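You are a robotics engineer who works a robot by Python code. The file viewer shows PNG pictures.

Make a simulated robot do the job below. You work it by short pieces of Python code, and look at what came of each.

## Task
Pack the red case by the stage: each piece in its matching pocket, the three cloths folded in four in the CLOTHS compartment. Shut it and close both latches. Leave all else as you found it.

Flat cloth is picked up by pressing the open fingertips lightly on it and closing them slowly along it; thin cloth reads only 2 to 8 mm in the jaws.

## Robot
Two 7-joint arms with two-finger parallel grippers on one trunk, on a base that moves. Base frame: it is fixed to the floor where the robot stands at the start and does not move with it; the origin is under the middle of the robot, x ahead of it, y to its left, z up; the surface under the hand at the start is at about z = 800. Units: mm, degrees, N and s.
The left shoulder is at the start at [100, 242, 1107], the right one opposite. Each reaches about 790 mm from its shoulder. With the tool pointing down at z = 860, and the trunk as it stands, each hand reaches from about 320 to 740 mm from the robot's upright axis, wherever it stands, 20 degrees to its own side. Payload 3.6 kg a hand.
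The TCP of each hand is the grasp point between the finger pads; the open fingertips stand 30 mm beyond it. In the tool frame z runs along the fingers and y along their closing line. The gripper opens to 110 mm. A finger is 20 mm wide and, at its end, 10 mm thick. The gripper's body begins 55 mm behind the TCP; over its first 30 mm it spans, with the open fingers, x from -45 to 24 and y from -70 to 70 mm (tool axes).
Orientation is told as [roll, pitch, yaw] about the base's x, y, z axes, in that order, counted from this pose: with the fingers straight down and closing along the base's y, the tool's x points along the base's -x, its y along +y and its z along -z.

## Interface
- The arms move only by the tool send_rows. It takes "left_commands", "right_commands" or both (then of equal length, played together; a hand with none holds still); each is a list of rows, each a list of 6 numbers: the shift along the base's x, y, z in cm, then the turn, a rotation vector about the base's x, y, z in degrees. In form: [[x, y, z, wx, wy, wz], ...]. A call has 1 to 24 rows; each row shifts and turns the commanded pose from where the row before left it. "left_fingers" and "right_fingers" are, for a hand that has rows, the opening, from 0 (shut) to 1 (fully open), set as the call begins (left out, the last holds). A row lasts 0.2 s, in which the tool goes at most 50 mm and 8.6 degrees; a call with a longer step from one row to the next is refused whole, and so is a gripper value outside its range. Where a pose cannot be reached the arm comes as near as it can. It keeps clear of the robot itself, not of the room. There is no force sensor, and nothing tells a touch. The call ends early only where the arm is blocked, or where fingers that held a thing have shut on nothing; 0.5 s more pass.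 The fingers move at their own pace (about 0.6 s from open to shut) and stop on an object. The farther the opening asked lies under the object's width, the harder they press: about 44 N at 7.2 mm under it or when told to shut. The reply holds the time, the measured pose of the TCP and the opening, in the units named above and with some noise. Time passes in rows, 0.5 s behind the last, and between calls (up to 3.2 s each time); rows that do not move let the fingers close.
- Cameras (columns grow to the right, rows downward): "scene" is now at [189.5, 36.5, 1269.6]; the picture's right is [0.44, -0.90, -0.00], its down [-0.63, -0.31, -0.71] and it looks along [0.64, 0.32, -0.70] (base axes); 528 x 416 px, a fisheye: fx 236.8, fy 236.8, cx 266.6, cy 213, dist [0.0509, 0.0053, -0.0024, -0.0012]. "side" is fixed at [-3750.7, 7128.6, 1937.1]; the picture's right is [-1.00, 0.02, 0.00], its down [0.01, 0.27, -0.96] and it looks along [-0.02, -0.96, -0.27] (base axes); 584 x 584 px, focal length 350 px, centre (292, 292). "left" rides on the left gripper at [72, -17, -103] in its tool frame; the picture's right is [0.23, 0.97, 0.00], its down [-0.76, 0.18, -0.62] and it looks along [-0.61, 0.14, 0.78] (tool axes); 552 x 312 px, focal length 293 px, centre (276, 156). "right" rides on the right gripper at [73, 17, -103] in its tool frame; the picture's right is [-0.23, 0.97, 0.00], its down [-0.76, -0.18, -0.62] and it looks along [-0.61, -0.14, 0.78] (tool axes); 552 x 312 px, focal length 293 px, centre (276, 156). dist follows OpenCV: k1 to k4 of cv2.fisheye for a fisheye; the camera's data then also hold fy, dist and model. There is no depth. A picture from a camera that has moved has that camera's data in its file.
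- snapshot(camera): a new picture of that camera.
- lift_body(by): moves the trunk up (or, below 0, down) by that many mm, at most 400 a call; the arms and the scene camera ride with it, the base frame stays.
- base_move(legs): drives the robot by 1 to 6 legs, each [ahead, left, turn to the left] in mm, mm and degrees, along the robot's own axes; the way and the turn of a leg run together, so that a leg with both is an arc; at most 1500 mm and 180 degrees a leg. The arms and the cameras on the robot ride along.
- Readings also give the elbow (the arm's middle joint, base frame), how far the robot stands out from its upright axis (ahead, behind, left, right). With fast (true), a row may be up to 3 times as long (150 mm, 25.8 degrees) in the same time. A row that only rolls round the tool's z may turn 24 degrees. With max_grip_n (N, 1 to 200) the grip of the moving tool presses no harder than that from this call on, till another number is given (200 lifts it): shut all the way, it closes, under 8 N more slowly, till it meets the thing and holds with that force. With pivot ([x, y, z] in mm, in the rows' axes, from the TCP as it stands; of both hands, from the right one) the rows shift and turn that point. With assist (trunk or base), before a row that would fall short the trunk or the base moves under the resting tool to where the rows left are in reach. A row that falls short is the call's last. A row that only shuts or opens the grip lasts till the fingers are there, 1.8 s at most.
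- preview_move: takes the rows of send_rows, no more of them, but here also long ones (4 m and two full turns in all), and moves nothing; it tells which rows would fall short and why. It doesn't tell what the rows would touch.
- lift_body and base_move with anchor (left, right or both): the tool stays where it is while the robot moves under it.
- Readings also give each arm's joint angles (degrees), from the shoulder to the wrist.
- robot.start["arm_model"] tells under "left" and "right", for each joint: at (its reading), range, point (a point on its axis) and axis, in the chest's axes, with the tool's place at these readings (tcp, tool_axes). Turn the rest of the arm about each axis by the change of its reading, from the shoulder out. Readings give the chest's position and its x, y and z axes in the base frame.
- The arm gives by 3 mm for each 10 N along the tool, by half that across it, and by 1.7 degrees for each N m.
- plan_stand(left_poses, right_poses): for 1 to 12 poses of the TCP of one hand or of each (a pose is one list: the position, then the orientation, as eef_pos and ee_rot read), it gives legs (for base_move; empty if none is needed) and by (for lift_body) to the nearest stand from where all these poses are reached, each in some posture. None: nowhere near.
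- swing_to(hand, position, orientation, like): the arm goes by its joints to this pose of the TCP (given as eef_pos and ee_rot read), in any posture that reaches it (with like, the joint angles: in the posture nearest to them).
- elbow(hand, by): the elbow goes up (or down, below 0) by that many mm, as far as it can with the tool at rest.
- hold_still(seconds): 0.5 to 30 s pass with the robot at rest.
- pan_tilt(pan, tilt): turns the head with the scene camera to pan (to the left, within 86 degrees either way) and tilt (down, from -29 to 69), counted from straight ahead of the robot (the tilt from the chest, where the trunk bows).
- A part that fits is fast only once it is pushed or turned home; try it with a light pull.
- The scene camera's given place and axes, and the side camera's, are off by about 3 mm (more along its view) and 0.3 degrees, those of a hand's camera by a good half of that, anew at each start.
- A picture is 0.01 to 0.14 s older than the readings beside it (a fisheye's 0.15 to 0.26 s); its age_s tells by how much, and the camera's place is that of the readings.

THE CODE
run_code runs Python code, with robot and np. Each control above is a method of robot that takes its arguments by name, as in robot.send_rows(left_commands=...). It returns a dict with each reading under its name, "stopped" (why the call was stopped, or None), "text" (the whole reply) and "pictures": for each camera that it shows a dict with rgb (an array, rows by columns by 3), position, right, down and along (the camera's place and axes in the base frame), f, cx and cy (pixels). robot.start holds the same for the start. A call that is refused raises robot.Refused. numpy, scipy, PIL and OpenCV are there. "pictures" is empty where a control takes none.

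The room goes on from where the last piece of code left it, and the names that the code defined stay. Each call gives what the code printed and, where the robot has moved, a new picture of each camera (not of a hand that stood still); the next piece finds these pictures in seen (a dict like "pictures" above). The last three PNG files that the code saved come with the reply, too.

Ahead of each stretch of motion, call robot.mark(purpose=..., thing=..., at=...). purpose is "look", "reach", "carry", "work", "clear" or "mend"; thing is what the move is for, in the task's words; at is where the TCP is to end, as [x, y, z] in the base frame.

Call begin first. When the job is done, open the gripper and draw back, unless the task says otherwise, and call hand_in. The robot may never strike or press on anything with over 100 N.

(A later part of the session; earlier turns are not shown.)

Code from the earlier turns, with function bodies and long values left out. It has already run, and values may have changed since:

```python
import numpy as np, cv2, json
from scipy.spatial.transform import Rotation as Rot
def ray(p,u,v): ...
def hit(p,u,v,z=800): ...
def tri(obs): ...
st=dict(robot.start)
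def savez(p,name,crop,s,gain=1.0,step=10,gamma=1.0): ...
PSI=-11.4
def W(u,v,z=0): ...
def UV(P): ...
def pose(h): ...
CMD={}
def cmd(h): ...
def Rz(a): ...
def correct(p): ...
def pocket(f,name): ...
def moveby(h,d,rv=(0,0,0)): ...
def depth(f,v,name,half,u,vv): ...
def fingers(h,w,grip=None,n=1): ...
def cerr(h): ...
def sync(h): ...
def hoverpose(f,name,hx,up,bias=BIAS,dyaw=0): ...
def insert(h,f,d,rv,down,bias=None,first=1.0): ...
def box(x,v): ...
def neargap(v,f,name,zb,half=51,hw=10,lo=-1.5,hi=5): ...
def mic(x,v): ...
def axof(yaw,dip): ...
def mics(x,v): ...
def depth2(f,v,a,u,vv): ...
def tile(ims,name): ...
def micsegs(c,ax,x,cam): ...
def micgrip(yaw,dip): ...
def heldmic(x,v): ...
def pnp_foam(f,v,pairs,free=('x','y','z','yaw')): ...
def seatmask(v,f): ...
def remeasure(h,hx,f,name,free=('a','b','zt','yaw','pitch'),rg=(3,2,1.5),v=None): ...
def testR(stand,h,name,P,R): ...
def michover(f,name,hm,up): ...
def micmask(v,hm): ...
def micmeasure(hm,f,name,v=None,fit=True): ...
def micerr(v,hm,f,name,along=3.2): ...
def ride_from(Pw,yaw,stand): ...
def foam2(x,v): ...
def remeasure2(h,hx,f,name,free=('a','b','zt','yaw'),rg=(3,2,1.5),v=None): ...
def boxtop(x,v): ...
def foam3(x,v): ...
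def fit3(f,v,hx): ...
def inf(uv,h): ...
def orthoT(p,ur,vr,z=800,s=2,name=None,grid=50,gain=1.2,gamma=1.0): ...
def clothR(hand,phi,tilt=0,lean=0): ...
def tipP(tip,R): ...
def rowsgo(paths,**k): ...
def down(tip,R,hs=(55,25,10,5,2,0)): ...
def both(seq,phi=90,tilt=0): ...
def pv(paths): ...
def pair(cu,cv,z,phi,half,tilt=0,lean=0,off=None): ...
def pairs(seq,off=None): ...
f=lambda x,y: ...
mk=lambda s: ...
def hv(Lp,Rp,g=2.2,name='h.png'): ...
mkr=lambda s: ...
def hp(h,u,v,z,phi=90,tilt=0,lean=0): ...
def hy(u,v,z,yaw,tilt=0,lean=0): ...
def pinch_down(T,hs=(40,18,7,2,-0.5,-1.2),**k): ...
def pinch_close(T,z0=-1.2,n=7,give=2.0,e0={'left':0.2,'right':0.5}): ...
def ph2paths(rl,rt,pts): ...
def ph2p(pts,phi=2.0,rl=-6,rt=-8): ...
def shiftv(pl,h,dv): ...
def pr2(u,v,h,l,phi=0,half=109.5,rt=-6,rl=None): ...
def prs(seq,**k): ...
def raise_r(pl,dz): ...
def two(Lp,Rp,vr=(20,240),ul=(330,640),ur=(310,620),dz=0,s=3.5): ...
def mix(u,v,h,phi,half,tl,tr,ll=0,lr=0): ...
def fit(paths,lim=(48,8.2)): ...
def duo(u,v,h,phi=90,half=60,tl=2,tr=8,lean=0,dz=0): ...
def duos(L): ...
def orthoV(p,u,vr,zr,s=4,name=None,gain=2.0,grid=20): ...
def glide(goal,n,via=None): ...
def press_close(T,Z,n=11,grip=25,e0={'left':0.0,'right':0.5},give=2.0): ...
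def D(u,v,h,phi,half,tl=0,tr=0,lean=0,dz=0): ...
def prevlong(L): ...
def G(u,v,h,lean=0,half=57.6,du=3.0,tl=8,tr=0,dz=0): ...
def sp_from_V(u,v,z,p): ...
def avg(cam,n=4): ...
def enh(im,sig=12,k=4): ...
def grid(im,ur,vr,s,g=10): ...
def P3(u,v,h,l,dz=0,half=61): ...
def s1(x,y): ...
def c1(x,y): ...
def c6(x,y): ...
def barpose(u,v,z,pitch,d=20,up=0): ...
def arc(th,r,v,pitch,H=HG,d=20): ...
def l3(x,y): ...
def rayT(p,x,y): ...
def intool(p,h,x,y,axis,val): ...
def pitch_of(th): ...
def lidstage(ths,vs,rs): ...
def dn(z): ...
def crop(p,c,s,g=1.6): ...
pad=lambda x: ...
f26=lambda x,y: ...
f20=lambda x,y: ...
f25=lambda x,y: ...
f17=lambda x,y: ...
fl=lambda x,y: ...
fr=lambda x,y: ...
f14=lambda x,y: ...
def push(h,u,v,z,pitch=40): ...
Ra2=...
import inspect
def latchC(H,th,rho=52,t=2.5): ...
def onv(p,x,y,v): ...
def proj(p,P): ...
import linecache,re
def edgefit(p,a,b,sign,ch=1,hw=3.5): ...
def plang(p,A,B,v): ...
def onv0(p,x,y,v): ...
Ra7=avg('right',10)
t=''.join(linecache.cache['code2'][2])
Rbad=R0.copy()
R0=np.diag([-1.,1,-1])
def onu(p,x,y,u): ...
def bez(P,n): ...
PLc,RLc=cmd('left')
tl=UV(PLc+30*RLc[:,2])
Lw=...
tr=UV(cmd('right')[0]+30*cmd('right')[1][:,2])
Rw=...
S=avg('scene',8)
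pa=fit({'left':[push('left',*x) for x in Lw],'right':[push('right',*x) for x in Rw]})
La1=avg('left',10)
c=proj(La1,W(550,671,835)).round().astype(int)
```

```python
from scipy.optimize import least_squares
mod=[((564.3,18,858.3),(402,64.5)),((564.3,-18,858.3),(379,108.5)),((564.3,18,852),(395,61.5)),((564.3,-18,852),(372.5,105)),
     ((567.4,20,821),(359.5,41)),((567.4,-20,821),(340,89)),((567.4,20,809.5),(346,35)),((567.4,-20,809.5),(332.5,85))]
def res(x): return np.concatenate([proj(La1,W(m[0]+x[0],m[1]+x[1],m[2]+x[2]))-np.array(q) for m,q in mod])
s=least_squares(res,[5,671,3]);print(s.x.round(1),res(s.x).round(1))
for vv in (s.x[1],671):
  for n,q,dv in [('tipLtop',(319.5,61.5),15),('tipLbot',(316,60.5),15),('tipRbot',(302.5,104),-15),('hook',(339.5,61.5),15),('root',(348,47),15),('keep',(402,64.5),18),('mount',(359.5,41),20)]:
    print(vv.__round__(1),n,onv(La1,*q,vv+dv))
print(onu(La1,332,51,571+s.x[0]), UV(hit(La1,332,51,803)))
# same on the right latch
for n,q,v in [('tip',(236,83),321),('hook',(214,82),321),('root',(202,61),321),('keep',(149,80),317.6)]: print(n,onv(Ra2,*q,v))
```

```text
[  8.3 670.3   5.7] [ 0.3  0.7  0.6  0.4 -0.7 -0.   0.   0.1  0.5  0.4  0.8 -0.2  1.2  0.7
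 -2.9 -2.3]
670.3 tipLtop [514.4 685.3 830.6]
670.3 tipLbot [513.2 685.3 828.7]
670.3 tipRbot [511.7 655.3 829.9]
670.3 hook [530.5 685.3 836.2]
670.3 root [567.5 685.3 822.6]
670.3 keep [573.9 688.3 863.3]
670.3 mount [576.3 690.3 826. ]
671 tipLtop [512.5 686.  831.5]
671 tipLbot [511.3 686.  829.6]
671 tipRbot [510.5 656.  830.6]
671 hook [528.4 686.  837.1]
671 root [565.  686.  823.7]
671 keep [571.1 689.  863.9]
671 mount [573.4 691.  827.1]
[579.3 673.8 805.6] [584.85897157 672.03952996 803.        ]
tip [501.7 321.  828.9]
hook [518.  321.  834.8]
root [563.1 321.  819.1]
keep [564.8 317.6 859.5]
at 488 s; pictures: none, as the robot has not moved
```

```python
HL=(567+7,816+4); vL=669
pathL=[(474,829),(490,818),(505,815),(516,817)]+[tuple(latchC(HL,t)) for t in (17,30,43,55,65,73)]+[(557,864.5),(563,864)]
print(np.round(pathL,1))
rowsL=[push('left',u,vL,z) for u,z in pathL]
rowsR=[push('right',615,470,z,60) for z in [881,879.5]+[879.5]*(len(rowsL)-2)]
pa={'left':rowsL,'right':rowsR}
print(pv(pa))
robot.mark(purpose='work',thing='left latch',at=[float(x) for x in rowsL[-1][0]])
r=rowsgo(pa,left_fingers=0)
print(Rz(-PSI)@cerr('right'), Rz(-PSI)@cerr('left'))
La2=avg('left',10)
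savez(La2,'l_now.png',(205,30,335,135),9,gain=1.8,gamma=.75)
```

```text
[[474.  829. ]
 [490.  818. ]
 [505.  815. ]
 [516.  817. ]
 [517.1 826.8]
 [521.3 837.8]
 [527.9 847.6]
 [535.7 855.2]
 [543.4 860.1]
 [550.  863. ]
 [557.  864.5]
 [563.  864. ]]
every row is in reach
True
left [534.6 670.  882.9] err [-5.1  2.  -0.4] w 0.0 q [104, 52, -112, 121, 48, -75, 22] 491.1
right [599.8 469.8 910.1] err [-0.3 -0.1  4.6] w 0.0 q [98, 4, -89, 73, 84, -93, 10] 491.1
[-0.23019473 -0.18214095  4.61923789] [-5.39960085  0.98948829 -0.38362829]
at 491 s; pictures: scene, left, side, l_now.png
```

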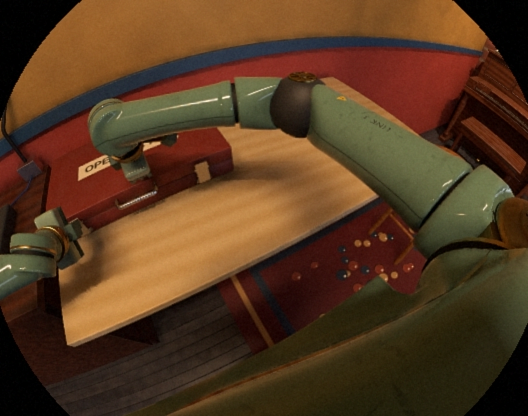

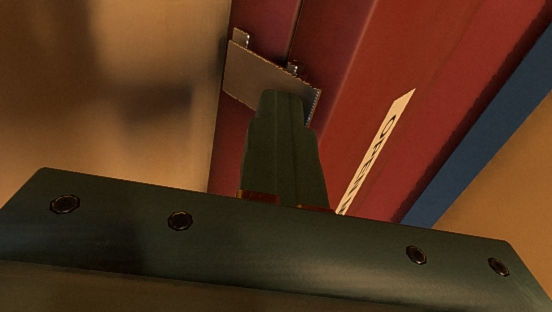

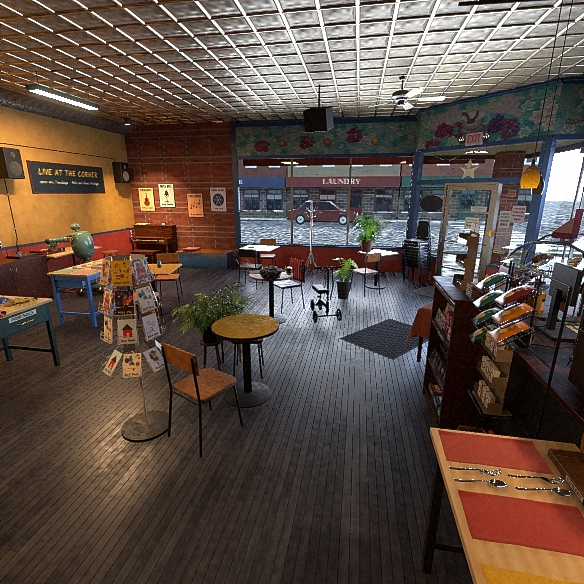

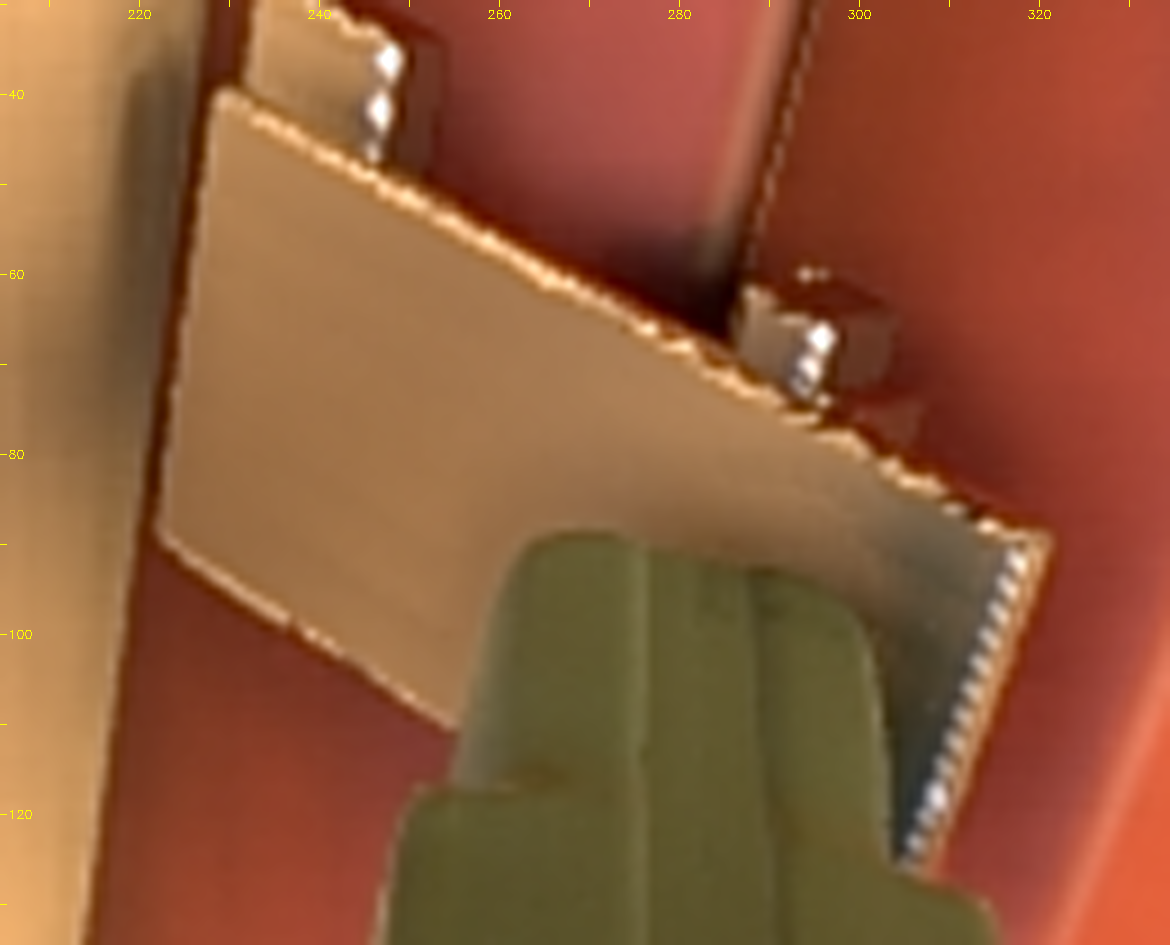

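```python
for n,q,dv in [('tipouter',(318,90.5),15),('root',(229,39.5),15),('rootR',(222,89),-15),('keepTopFront',(295.5,66),18),('keepTopBack',(304,64.5),18),('hookfront',(307,74.5),15),('mount top',(248,35),20)]:
    print(n,onv(La2,*q,670.6+dv))
print(plang(La2,(318,90.5),(229,39.5),685.6),plang(La2,(255,110.3),(222.5,89.5),655.6))
```

```text
tipouter [565.8 685.6 880.2]
root [566.6 685.6 816.5]
rootR [564.4 655.6 817.9]
keepTopFront [571.2 688.6 861. ]
keepTopBack [578.  688.6 861.6]
hookfront [575.6 685.6 866.4]
mount top [572.7 690.6 824.6]
(np.float64(0.69), array([565.8, 685.6, 880.2]), array([566.6, 685.6, 816.5])) (np.float64(-1.87), array([565.2, 655.6, 846.1]), array([564.3, 655.6, 818.6]))
at 491 s; pictures: none, as the robot has not moved
```

```python
rowsL=[push('left',u,vL,z) for u,z in [(565,862),(566.5,860.5)]]
robot.mark(purpose='work',thing='left latch',at=[float(x) for x in rowsL[-1][0]])
r=rowsgo({'left':rowsL})
print(Rz(-PSI)@cerr('right'), Rz(-PSI)@cerr('left'))
La3=avg('left',10)
savez(La3,'l_now.png',(205,30,335,135),9,gain=1.8,gamma=.75)
```

```text
left [535.3 670.1 883.1] err [-7.8  2.7  3.3] w 0.0 q [104, 52, -111, 121, 47, -75, 22] 491.8
[-0.32822184 -0.20190668  4.71923789] [-8.21341103  1.12784843  3.31637171]
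at 492 s; pictures: scene, side, l_now.png
```

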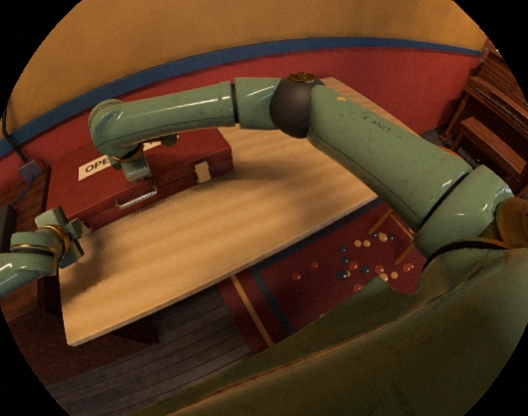

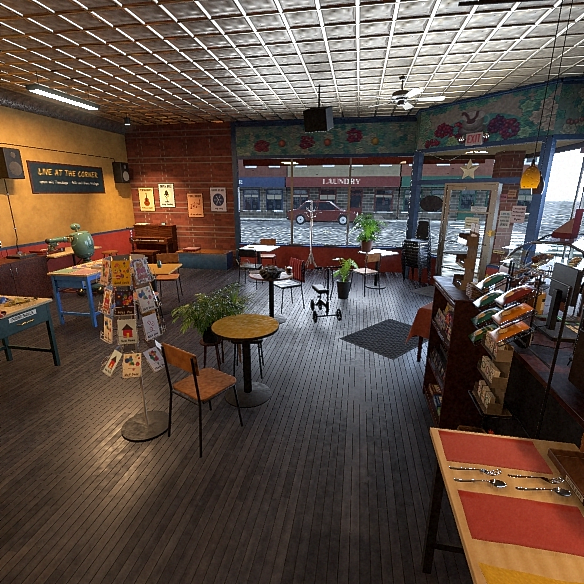

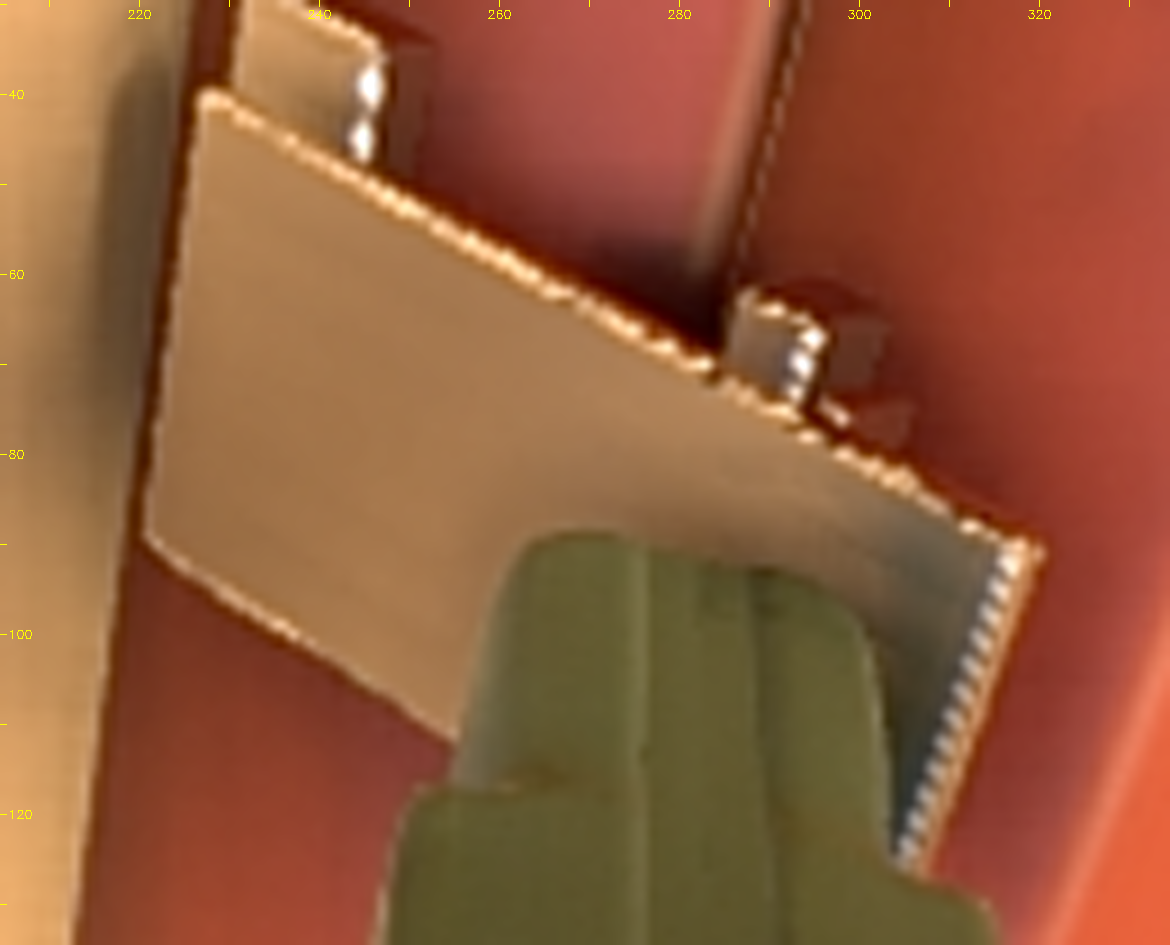

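```python
rowsL=[push('left',u,vL,z) for u,z in [(557,864),(543,871),(524,887),(508,905)]]
rowsR=[push('right',u,v,z,60) for u,v,z in [(615,470,886),(611,468,902),(600,461,925),(584,450,945)]]
robot.mark(purpose='clear',thing='red case',at=[float(x) for x in rowsL[-1][0]])
r=rowsgo({'left':rowsL,'right':rowsR})
La4=avg('left',10)
c=proj(La4,W(568,671,848)).round().astype(int);print(c)
savez(La4,'l_now.png',(max(0,c[0]-65),max(0,c[1]-50),c[0]+65,c[1]+50),9,gain=1.8,gamma=.75)
```

```text
left [486.7 670.6 923.8] err [ 2.   1.3 -0.5] w 0.0 q [110, 58, -112, 135, 54, -86, 27] 493.1
right [568.7 450.7 970.9] err [-0.1  0.7 -0.1] w 0.0 q [106, 10, -88, 86, 94, -102, 18] 493.1
[266  50]
at 493 s; pictures: scene, right, left, side, l_now.png
```

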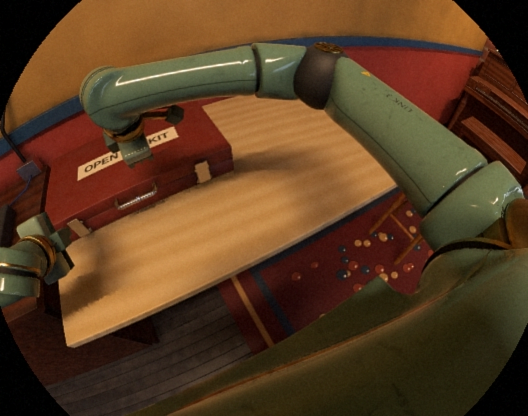

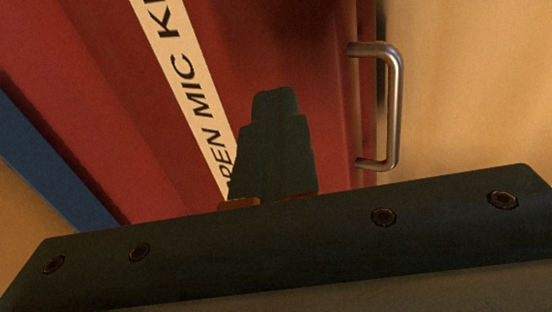

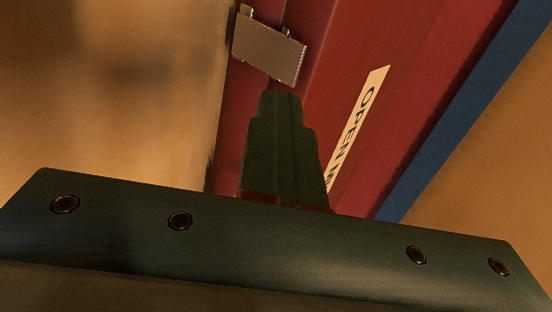

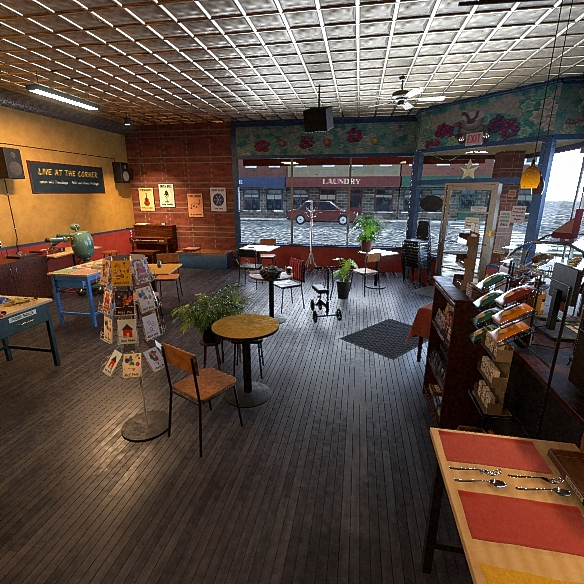

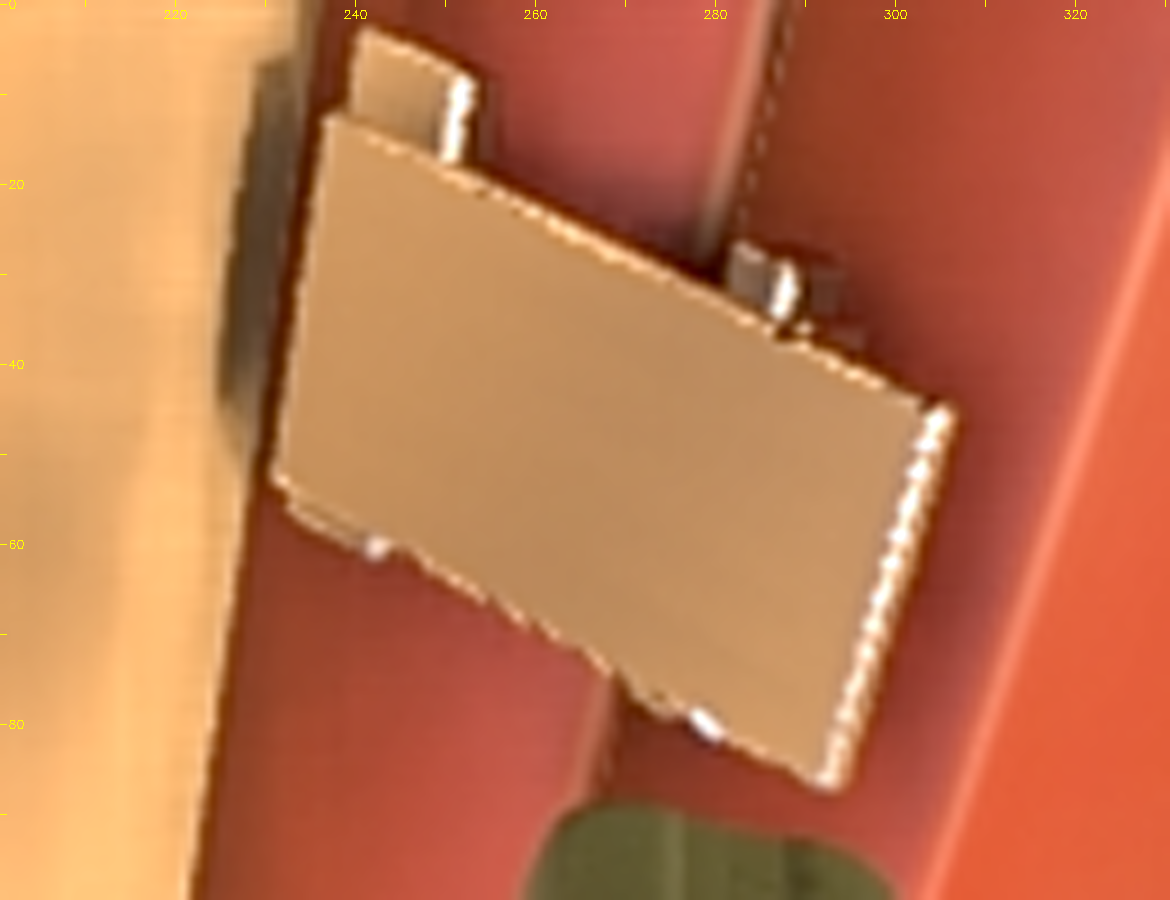

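```python
def platefit(p,c,x0):
    def res(x):
        a=np.radians(x[3]);out=[]
        for (s,dv),q in c:
            out.append(proj(p,W(x[0]-s*x[4]*np.sin(a),x[1]+dv,x[2]+s*x[4]*np.cos(a)))-np.array(q))
        return np.concatenate(out)
    s=least_squares(res,x0);return s.x.round(1),np.abs(res(s.x)).max().round(1)
print(platefit(La4,[((0,15),(237,12)),((0,-15),(230.8,53)),((1,15),(304.5,45)),((1,-15),(291.5,87))],[566,671,817,0,62]))
print(plang(La4,(304.5,45),(237,12),685.6),plang(La4,(291.5,87),(230.8,53),655.6))
print('tri',[UV(tri([(La3,*a),(La4,*b)])[0]).round(1) for a,b in [((317,91),(304.5,45)),((227,39.5),(237,12)),((294.5,66.5),(288,29.5))]])
print('right',platefit(Ra7,[((0,-15),(333.8,30)),((0,15),(338,72.5)),((1,-15),(264.5,68))],[560,336,814,0,62]))
```

```text
(array([562.6, 672.6, 819.5,  -0.9,  60.8]), np.float64(0.4))
(np.float64(-0.32), array([569.5, 685.6, 877.1]), array([569.1, 685.6, 813.5])) (np.float64(-1.3), array([567.5, 655.6, 877.5]), array([566.1, 655.6, 815.8]))
tri [array([555.3, 690.5, 885.4]), array([557.1, 689.9, 825.5]), array([559.9, 693.2, 868.1])]
right (array([ 5.567e+02,  3.338e+02,  8.182e+02, -1.000e-01,  5.980e+01]), np.float64(0.1))
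at 493 s; pictures: none, as the robot has not moved
```

```python
pa=glide({'left':push('left',440,690,960,58),'right':push('right',445,260,965,60)},8)
print(pv(pa))
robot.mark(purpose='clear',thing='red case',at=[float(x) for x in pa['right'][-1][0]])
r=rowsgo(pa,left_fingers=1,right_fingers=1)
S=avg('scene',10); savez(S,'s_now.png',(20,80,280,280),5,gain=1.5,gamma=.8)
```

```text
every row is in reach
True
left [425.1 691.4 985.4] err [ 1.3  1.1 -0. ] w 110.0 q [128, 64, -107, 139, 97, -93, 15] 495.8
right [429.7 260.8 990.7] err [-0.1  0.8 -0.3] w 110.0 q [112, 52, -89, 136, 104, -107, 29] 495.8
at 496 s; pictures: scene, right, left, side, s_now.png
```

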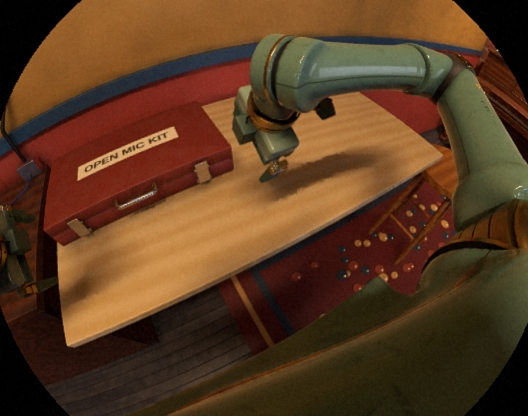

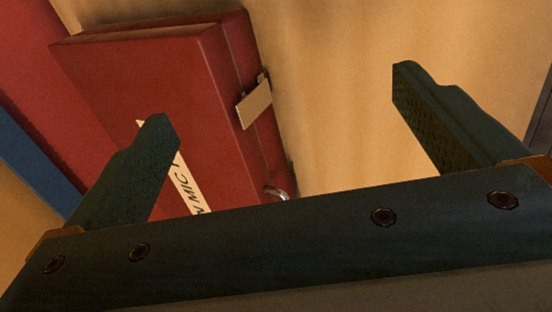

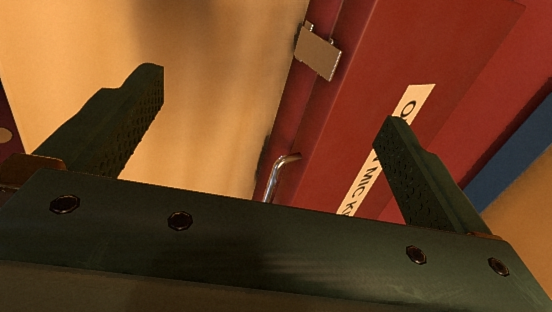

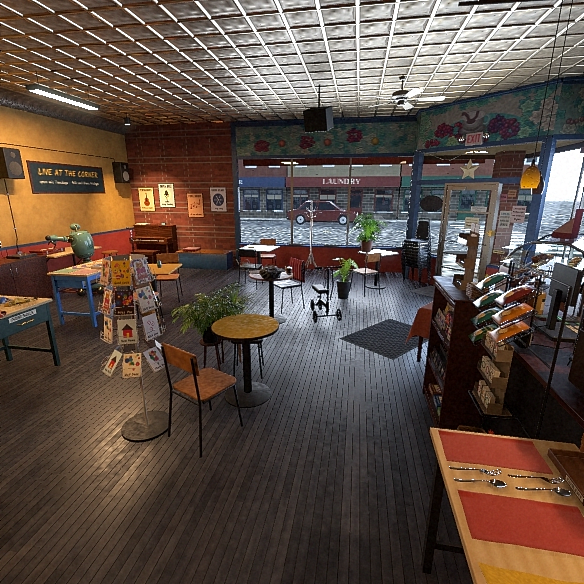

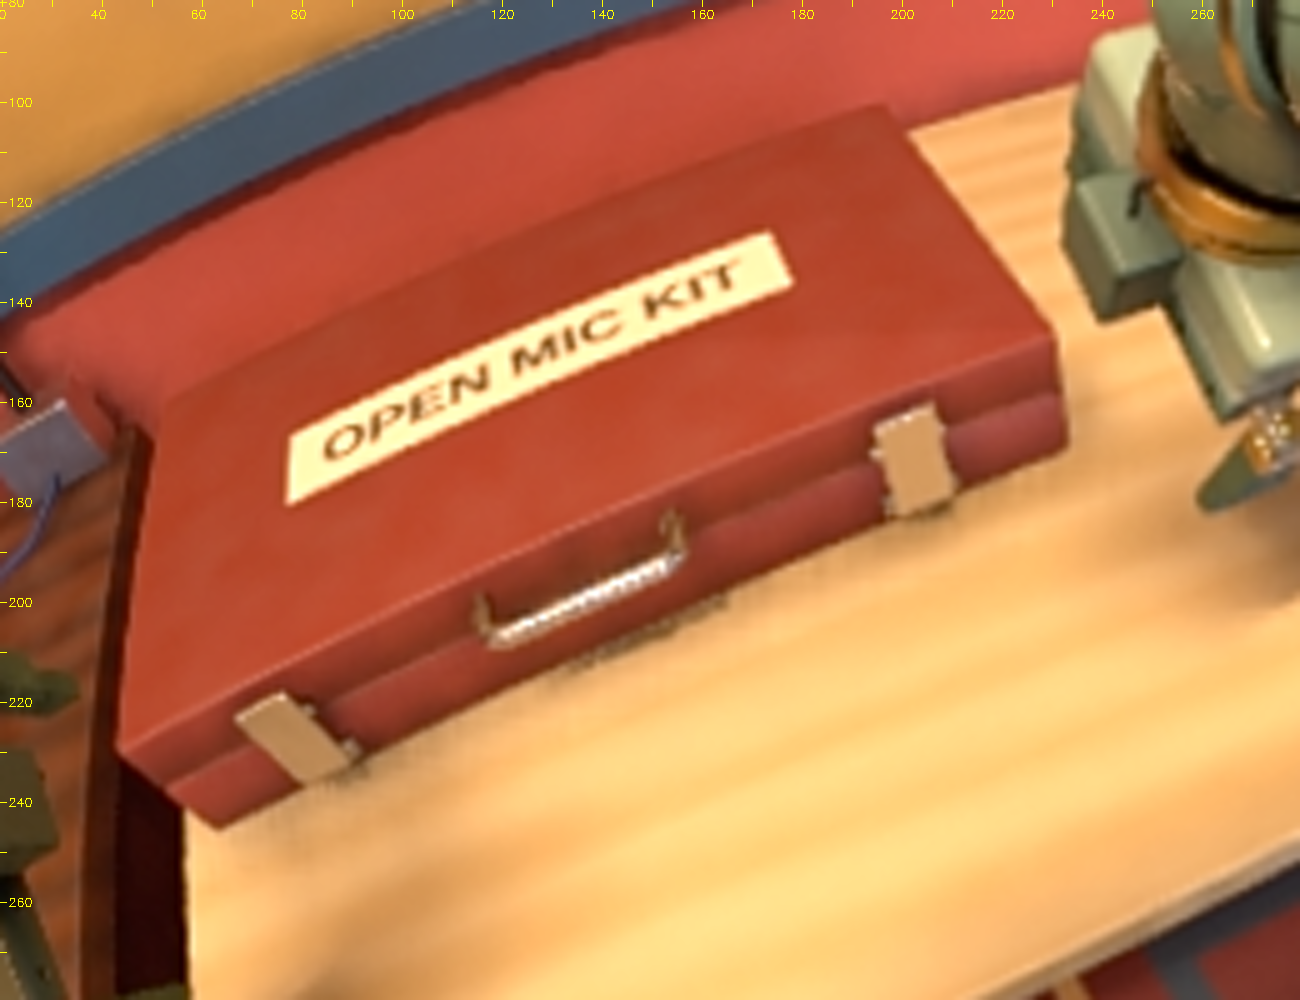

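Request:
hand_in()

```text
Handed in.
```

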